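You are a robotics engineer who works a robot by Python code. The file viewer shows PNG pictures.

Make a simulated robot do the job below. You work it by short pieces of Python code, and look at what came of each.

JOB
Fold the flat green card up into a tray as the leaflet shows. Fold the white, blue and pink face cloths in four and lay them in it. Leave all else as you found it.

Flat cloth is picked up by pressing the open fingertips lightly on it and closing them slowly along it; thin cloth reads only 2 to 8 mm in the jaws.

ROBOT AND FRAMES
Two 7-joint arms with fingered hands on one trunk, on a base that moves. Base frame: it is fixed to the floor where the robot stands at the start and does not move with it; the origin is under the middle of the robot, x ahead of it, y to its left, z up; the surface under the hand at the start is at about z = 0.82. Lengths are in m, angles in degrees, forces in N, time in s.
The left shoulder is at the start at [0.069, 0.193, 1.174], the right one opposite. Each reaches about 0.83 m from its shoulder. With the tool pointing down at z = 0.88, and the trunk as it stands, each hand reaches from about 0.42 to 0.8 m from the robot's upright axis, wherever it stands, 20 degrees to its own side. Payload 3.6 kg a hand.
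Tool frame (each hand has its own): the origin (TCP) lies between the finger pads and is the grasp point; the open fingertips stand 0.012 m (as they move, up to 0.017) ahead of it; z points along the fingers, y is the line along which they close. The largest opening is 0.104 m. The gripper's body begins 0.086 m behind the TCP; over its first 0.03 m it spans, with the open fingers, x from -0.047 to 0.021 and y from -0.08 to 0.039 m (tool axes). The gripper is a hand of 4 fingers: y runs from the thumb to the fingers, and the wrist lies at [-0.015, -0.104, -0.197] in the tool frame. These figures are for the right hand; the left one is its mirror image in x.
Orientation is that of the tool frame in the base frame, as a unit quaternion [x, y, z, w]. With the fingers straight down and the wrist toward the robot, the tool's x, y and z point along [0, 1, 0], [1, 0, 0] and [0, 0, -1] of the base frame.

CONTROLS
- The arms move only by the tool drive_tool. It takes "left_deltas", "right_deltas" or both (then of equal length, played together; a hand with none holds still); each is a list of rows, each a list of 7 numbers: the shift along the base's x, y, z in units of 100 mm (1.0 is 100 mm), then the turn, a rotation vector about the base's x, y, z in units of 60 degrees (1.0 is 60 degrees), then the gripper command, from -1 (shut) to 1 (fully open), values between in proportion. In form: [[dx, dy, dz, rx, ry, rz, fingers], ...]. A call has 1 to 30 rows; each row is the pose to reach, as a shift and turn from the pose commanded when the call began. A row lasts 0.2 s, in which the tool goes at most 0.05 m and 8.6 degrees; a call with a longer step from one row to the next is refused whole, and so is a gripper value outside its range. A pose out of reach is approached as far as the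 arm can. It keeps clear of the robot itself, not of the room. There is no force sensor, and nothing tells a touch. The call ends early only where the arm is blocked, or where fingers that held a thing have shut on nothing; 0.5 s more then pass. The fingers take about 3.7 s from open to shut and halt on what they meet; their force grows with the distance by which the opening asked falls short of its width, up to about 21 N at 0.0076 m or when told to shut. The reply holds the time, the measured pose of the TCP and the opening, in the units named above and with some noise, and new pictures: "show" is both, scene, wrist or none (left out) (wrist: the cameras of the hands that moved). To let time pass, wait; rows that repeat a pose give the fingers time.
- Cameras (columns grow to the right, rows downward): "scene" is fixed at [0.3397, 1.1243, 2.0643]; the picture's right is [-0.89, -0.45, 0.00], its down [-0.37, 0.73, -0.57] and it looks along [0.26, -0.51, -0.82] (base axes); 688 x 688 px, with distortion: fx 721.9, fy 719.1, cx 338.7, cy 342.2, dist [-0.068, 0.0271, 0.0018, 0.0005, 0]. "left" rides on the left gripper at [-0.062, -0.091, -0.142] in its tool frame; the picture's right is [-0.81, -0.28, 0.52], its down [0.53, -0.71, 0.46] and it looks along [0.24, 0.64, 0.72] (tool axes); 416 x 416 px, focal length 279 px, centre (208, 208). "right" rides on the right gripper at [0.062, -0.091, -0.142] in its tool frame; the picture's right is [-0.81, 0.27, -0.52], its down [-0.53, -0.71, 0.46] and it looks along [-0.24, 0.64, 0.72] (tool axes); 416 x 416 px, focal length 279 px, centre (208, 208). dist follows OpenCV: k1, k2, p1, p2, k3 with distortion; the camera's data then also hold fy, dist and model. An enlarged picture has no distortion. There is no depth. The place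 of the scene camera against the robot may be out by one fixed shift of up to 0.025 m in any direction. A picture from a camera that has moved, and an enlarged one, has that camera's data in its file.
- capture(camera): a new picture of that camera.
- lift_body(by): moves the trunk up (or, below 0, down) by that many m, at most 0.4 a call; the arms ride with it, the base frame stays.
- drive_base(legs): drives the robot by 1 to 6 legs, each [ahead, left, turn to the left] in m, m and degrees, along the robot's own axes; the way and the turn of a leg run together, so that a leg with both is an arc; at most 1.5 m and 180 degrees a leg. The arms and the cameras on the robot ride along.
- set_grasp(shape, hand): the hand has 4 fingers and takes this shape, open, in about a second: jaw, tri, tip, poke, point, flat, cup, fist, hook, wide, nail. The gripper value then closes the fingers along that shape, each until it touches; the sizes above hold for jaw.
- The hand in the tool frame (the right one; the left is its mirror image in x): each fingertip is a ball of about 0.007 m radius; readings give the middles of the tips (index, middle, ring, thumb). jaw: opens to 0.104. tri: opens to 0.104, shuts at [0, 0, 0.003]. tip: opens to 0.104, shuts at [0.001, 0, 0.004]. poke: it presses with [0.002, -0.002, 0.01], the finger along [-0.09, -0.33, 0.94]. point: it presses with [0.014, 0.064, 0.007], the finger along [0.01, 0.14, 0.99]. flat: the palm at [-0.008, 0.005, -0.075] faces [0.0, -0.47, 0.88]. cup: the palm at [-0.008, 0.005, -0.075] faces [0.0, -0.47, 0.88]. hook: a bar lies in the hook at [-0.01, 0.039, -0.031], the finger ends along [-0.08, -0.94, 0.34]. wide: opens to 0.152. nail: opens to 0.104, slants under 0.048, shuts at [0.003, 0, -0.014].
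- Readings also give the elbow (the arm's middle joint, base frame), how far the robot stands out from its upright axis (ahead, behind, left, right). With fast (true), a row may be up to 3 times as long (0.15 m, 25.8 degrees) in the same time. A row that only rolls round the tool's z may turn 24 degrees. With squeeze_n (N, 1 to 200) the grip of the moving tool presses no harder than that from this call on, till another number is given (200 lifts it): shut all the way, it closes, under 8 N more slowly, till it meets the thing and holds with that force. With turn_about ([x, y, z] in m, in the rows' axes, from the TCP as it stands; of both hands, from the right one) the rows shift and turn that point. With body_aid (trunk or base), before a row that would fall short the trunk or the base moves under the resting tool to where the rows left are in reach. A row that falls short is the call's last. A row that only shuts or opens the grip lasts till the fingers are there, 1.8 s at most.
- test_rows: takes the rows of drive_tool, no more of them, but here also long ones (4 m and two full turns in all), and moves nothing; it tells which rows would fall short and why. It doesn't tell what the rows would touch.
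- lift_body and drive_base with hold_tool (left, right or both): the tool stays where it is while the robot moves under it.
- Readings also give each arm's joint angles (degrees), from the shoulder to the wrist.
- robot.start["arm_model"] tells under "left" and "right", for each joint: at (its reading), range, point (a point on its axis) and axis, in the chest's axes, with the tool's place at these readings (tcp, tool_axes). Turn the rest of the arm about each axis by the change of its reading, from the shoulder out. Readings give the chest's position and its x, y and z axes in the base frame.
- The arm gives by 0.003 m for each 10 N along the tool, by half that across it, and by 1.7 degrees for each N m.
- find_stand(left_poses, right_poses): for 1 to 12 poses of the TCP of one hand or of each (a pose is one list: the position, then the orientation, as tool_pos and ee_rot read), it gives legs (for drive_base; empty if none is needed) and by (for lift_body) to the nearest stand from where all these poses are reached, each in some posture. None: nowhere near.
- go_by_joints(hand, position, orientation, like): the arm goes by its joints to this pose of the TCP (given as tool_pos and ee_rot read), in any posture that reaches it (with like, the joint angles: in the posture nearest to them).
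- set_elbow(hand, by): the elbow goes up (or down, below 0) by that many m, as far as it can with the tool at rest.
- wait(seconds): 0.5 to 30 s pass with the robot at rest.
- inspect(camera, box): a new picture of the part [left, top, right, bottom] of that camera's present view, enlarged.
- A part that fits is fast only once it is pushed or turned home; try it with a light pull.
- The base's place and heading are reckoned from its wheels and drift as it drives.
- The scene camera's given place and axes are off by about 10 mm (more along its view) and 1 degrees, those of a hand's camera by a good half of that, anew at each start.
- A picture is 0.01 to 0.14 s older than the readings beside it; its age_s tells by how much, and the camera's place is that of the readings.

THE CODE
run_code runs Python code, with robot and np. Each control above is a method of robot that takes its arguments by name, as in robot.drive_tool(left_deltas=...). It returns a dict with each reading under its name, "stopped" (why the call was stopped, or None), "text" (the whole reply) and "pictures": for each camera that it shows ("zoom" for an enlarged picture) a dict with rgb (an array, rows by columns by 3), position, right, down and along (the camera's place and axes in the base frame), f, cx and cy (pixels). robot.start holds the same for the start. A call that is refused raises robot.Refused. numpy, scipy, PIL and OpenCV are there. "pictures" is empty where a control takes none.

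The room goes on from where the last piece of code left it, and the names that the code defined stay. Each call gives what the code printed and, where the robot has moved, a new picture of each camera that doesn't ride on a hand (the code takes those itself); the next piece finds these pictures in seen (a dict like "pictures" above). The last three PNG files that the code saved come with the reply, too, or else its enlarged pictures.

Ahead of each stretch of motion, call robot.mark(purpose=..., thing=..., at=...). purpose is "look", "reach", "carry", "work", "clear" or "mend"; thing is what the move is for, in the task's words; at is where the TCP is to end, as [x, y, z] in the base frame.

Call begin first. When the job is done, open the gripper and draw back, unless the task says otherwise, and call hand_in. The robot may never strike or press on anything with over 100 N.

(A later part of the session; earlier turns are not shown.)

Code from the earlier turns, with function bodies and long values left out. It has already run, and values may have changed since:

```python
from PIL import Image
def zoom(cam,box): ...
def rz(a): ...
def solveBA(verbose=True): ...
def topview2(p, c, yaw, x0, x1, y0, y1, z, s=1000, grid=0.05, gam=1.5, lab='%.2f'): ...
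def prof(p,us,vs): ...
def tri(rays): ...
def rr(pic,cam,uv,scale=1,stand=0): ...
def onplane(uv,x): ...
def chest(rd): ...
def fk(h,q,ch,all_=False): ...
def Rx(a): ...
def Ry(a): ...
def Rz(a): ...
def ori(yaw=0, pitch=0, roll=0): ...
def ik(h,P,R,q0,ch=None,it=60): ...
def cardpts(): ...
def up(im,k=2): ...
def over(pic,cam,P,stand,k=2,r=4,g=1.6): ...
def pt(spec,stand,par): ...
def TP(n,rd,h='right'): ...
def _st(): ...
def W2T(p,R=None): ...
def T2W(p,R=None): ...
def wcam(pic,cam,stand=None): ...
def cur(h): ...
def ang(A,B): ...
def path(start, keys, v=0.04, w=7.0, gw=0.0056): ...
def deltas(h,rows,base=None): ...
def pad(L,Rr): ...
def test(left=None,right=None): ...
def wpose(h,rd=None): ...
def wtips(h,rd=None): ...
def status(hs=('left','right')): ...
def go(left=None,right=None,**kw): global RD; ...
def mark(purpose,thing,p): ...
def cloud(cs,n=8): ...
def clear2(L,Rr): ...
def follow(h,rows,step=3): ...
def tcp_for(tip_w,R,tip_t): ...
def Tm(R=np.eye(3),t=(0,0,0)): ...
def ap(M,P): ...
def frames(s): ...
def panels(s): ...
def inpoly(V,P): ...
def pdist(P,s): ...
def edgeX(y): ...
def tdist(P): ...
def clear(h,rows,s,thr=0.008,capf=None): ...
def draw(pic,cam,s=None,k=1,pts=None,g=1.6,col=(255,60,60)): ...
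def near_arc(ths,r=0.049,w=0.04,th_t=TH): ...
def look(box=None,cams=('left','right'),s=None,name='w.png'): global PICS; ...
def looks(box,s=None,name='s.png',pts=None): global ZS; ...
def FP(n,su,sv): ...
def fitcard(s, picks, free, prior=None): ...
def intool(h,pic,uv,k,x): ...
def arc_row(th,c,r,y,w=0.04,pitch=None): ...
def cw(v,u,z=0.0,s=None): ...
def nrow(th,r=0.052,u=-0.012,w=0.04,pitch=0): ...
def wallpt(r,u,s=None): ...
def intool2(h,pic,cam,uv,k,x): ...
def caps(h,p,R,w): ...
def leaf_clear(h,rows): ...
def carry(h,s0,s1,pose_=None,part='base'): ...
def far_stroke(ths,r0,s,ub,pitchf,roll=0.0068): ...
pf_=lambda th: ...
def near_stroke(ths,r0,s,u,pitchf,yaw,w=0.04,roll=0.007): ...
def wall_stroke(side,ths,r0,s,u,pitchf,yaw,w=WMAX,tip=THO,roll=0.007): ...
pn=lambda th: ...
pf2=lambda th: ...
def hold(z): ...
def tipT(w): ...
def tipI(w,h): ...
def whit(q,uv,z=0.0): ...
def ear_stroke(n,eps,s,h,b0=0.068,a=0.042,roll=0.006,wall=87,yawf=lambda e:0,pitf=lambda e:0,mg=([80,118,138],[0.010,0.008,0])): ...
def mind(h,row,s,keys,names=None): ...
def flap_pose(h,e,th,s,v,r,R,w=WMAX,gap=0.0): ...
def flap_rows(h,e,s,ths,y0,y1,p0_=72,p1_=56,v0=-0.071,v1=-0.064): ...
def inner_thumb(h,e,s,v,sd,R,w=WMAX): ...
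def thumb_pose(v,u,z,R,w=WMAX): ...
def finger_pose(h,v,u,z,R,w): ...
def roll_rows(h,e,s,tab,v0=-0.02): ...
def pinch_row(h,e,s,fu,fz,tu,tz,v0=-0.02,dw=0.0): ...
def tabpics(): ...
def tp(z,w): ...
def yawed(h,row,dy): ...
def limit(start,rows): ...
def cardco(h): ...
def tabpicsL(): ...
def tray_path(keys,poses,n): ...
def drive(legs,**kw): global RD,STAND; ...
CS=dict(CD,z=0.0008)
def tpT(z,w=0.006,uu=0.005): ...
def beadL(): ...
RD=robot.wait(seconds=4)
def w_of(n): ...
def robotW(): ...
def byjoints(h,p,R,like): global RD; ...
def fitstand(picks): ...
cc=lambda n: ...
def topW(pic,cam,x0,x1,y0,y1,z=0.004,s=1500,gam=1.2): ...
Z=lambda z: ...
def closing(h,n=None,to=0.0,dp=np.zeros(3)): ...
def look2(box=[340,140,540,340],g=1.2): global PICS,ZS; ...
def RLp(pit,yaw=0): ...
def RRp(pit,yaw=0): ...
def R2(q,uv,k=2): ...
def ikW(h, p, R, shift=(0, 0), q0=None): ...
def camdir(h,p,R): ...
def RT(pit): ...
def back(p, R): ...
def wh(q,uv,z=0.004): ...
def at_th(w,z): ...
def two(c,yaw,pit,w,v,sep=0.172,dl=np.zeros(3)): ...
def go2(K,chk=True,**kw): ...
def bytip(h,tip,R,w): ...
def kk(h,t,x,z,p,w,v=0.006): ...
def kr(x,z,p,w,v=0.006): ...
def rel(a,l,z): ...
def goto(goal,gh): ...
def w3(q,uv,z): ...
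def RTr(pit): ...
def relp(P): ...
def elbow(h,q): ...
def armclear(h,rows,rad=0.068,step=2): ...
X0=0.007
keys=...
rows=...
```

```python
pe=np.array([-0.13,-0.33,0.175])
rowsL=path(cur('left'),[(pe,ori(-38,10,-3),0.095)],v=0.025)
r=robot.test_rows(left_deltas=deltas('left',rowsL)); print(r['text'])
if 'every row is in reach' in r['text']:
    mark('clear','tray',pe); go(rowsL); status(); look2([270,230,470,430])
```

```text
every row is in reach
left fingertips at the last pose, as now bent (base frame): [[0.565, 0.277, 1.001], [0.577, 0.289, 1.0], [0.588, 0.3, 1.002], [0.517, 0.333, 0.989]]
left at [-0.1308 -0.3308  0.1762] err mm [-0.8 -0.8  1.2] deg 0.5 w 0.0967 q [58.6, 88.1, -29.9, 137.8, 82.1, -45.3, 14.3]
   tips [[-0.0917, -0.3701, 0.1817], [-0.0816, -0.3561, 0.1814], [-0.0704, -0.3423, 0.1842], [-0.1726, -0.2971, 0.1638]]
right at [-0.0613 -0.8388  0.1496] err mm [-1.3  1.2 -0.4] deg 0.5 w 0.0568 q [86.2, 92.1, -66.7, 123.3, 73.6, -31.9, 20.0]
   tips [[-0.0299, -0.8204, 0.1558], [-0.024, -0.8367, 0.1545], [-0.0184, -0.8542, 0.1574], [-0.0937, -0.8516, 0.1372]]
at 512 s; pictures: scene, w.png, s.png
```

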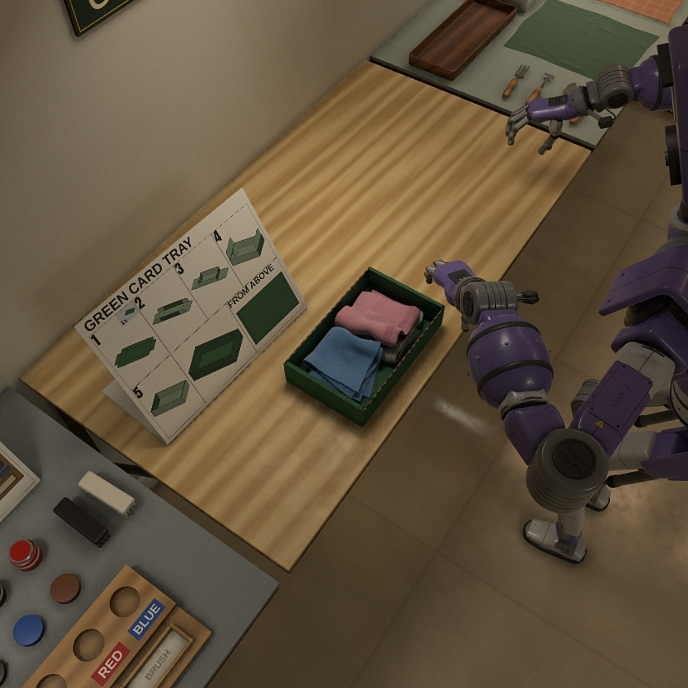

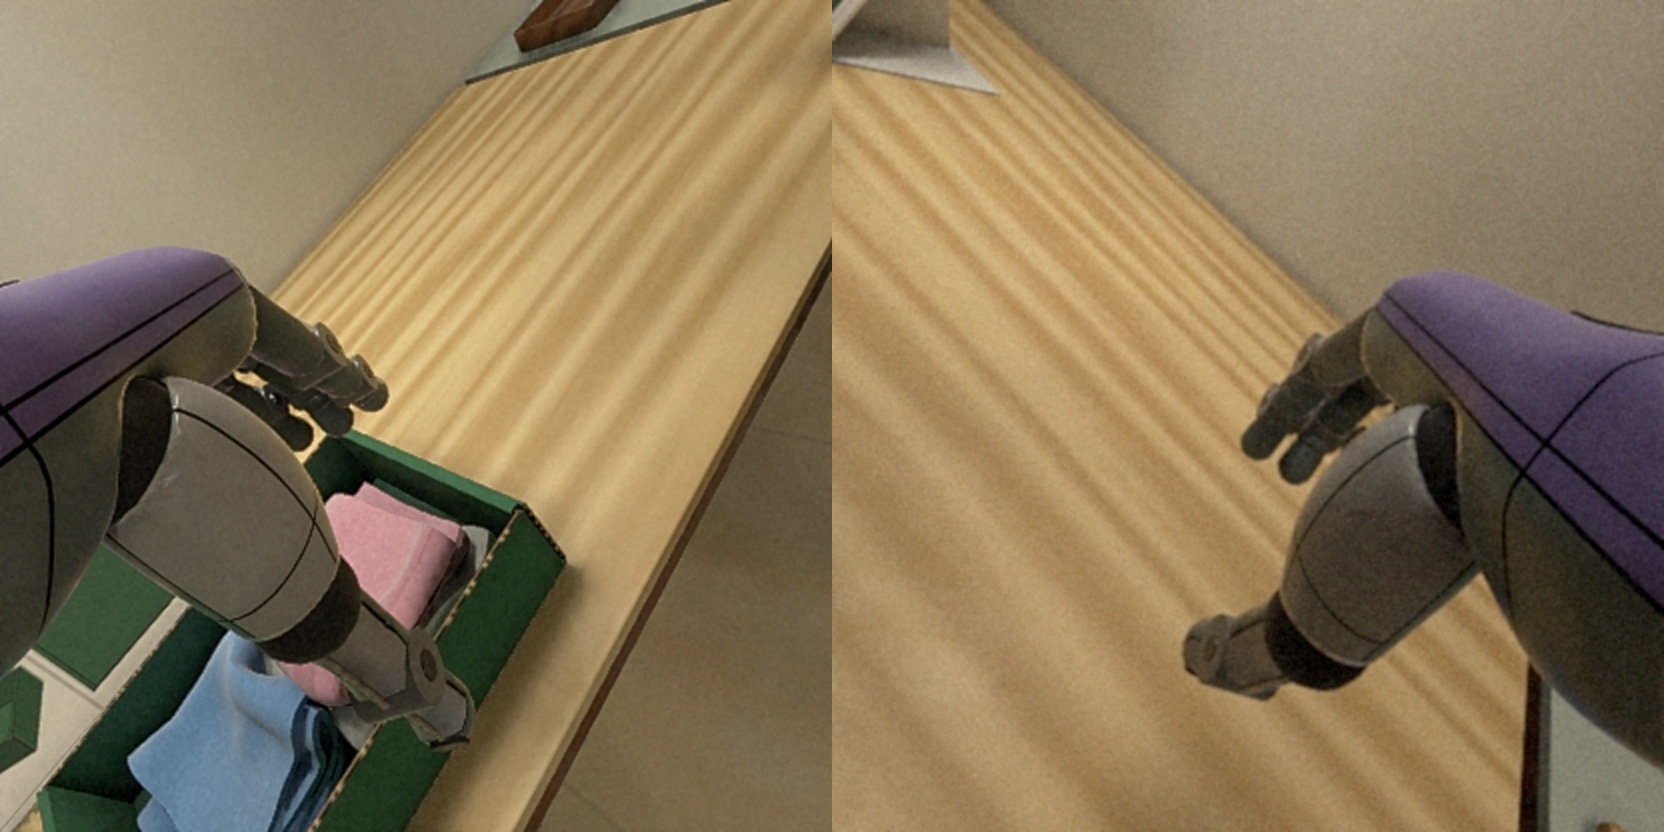

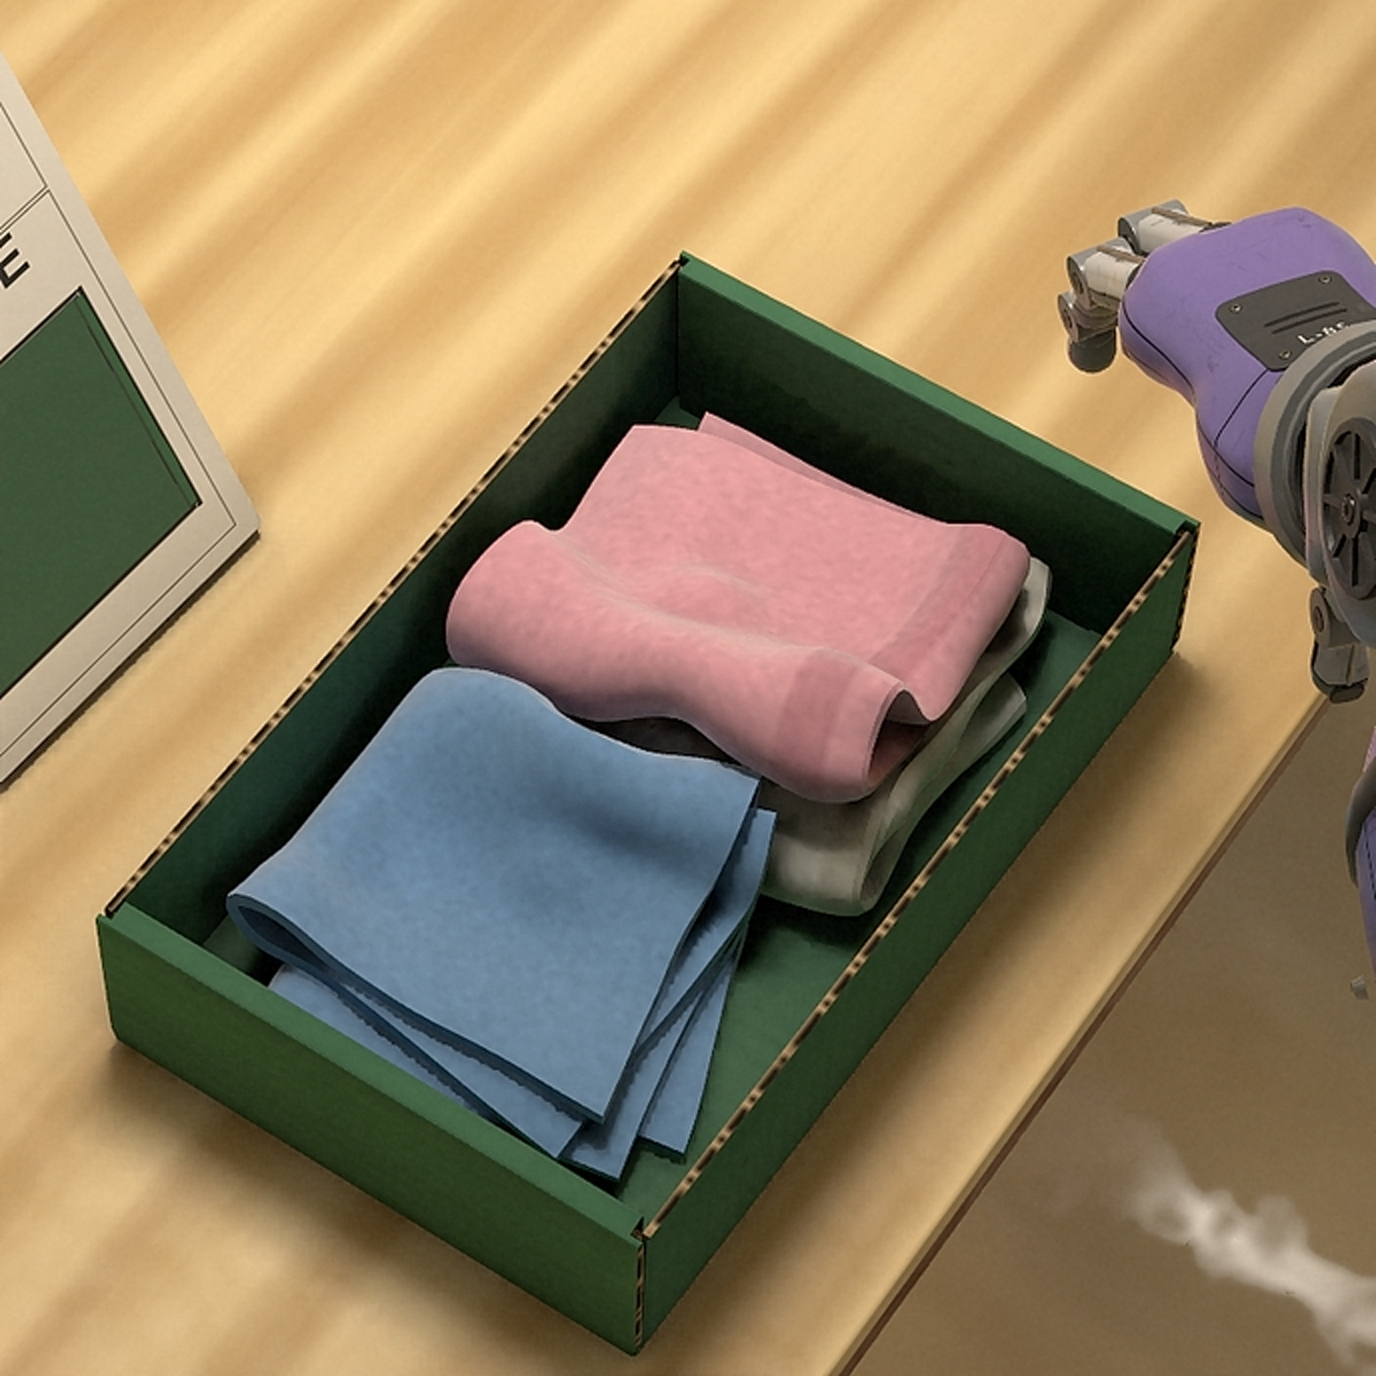

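```python
zs=zoom('scene',[325,275,435,385]); Image.fromarray(draw(zs,'scene',None,2,g=1.2)).save('s.png')
zl=zoom('left',[110,215,270,375]); Image.fromarray(draw(zl,'left',None,2,g=1.3)).save('l.png')
a=robot.start['pictures']['scene']['rgb']; b=robot.capture(camera='scene')['pictures']['scene']['rgb']
Image.fromarray(np.hstack([a,b])).save('c.png')
qs=wcam(ZS,'scene')
for uv in [(525,521),(900,685),(820,650),(632,427),(707,412),(1028,555),(930,720),(850,802),(448,640)]:
    print(uv,[w3(qs,uv,z).round(3).tolist() for z in (0.03,0.05,0.07)])
```

```text
(525, 521) [[0.092, -0.312, 0.03], [0.083, -0.299, 0.05], [0.075, -0.287, 0.07]]
(900, 685) [[-0.037, -0.32, 0.03], [-0.043, -0.307, 0.05], [-0.049, -0.294, 0.07]]
(820, 650) [[-0.01, -0.318, 0.03], [-0.016, -0.305, 0.05], [-0.023, -0.293, 0.07]]
(632, 427) [[0.083, -0.361, 0.03], [0.075, -0.347, 0.05], [0.067, -0.334, 0.07]]
(707, 412) [[0.066, -0.378, 0.03], [0.058, -0.364, 0.05], [0.051, -0.351, 0.07]]
(1028, 555) [[-0.046, -0.383, 0.03], [-0.051, -0.369, 0.05], [-0.057, -0.355, 0.07]]
(930, 720) [[-0.051, -0.314, 0.03], [-0.056, -0.301, 0.05], [-0.062, -0.288, 0.07]]
(850, 802) [[-0.045, -0.275, 0.03], [-0.051, -0.263, 0.05], [-0.057, -0.251, 0.07]]
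(448, 640) [[0.087, -0.262, 0.03], [0.079, -0.25, 0.05], [0.071, -0.238, 0.07]]
at 512 s; pictures: s.png, l.png, c.png
```

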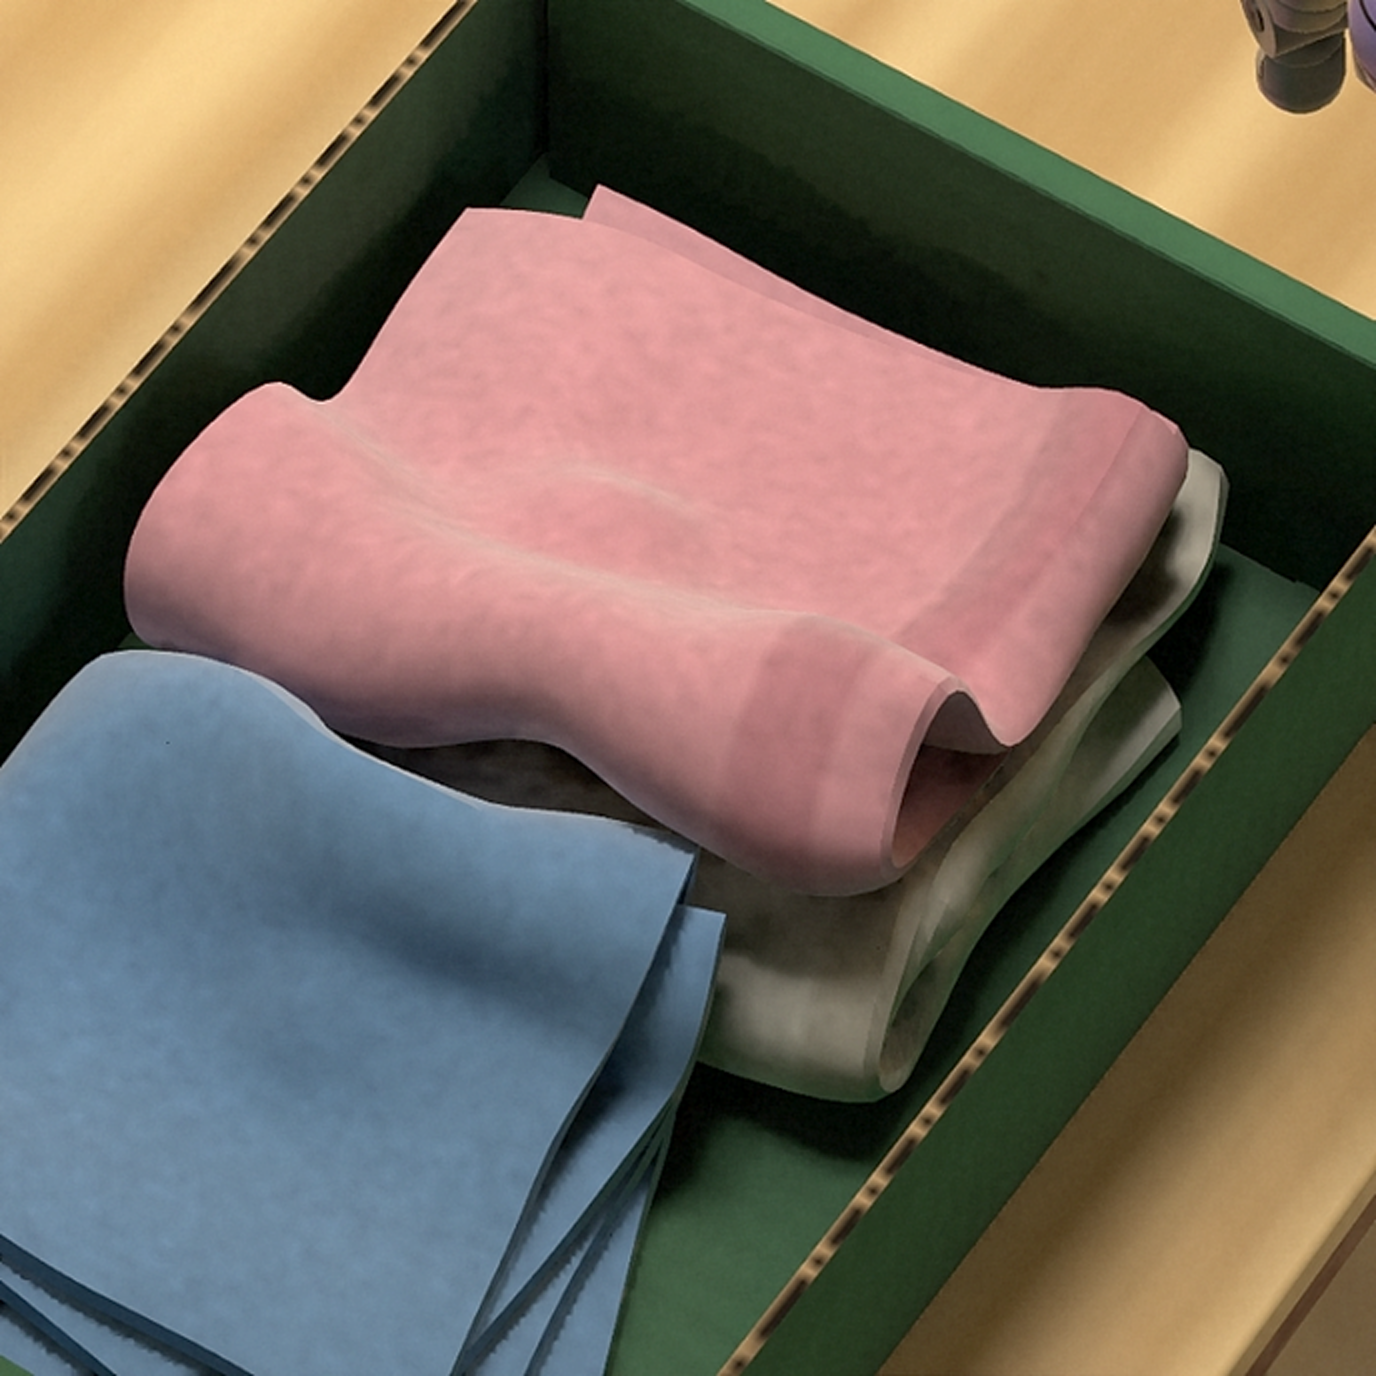

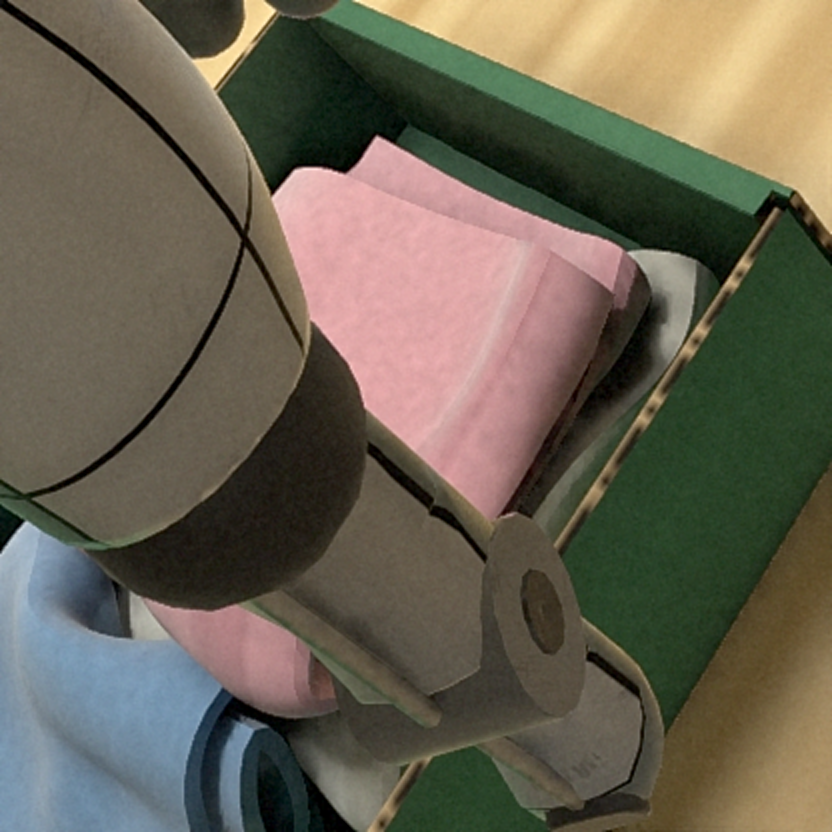

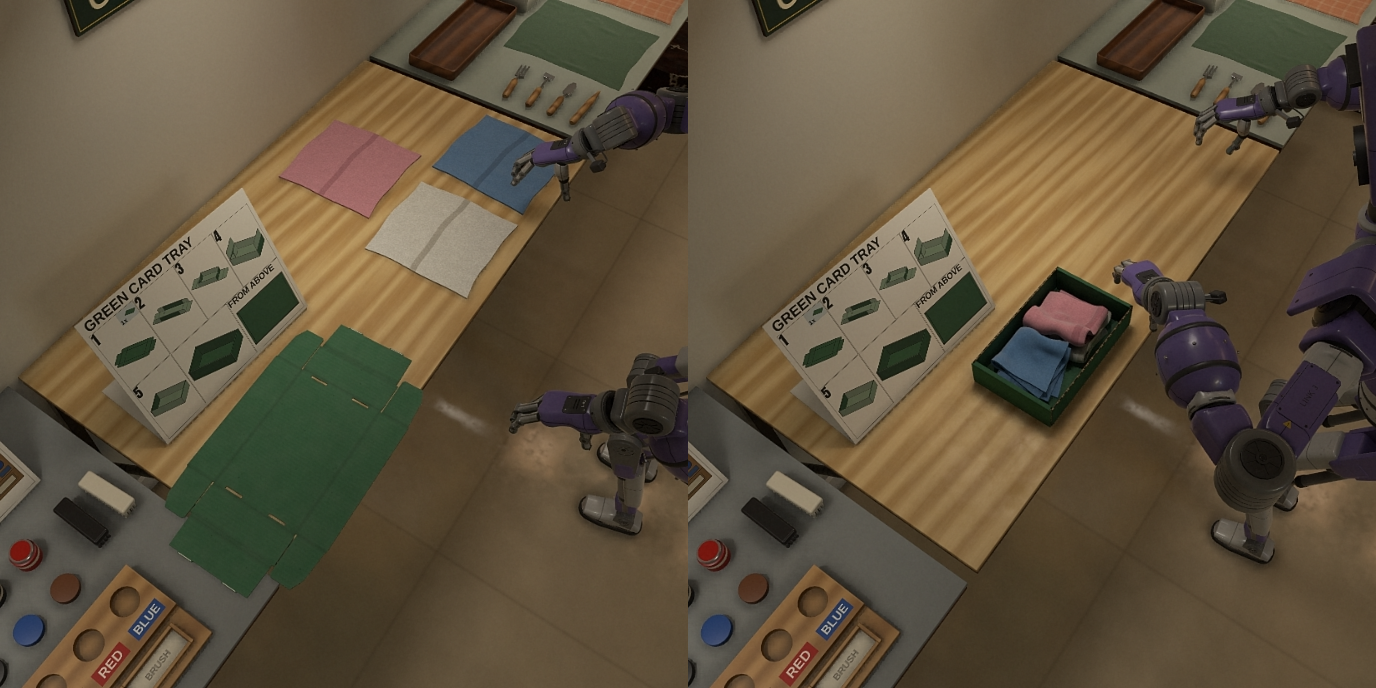

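```python
qs=wcam(zs,'scene'); ql=wcam(zl,'left')
pairs={'tray NR corner':((1198,525),(795,192)),}
q0=wcam(ZS,'scene')
print('tray NR top',tri([R2(q0,(1197,524)),R2(ql,(795,192))]))
for n,a,b in [('bottom far corner',(598,185),(378,136)),('top far corner',(467,209),(297,168)),('loop base',(900,866),(322,700)),('valley',(1012,745),(503,517)),('top near end',(1187,450),(612,295)),('blue top corner',(697,853),(228,690)),('white tube',(1215,465),(700,265))]:
    P,e=tri([R2(qs,a),R2(ql,b)]); print(n,P.round(3),e)
for uv in [(950,683),(810,615),(275,383),(560,565)]:
    print(uv,[w3(qs,uv,z).round(3).tolist() for z in (0.05,0.06,0.07,0.08)])
```

```text
tray NR top (array([-0.09430406, -0.39232153,  0.06739191]), [0.0012, 0.0012])
bottom far corner [ 0.066 -0.378  0.028] [0.001, 0.001]
top far corner [ 0.08  -0.358  0.034] [0.0008, 0.0008]
loop base [-0.057 -0.264  0.061] [0.0002, 0.0002]
valley [-0.053 -0.31   0.037] [0.0006, 0.0006]
top near end [-0.056 -0.363  0.053] [0.0032, 0.0032]
blue top corner [-0.028 -0.252  0.054] [0.0014, 0.0014]
white tube [-0.052 -0.383  0.026] [0.0019, 0.0019]
(950, 683) [[-0.043, -0.307, 0.05], [-0.046, -0.3, 0.06], [-0.049, -0.294, 0.07], [-0.052, -0.287, 0.08]]
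(810, 615) [[-0.017, -0.306, 0.05], [-0.02, -0.3, 0.06], [-0.023, -0.293, 0.07], [-0.026, -0.287, 0.08]]
(275, 383) [[0.082, -0.3, 0.05], [0.078, -0.294, 0.06], [0.074, -0.287, 0.07], [0.07, -0.281, 0.08]]
(560, 565) [[0.023, -0.293, 0.05], [0.019, -0.287, 0.06], [0.016, -0.281, 0.07], [0.012, -0.274, 0.08]]
at 512 s; pictures: none, as the robot has not moved
```

Request:
hand_in()

```text
Handed in.
```

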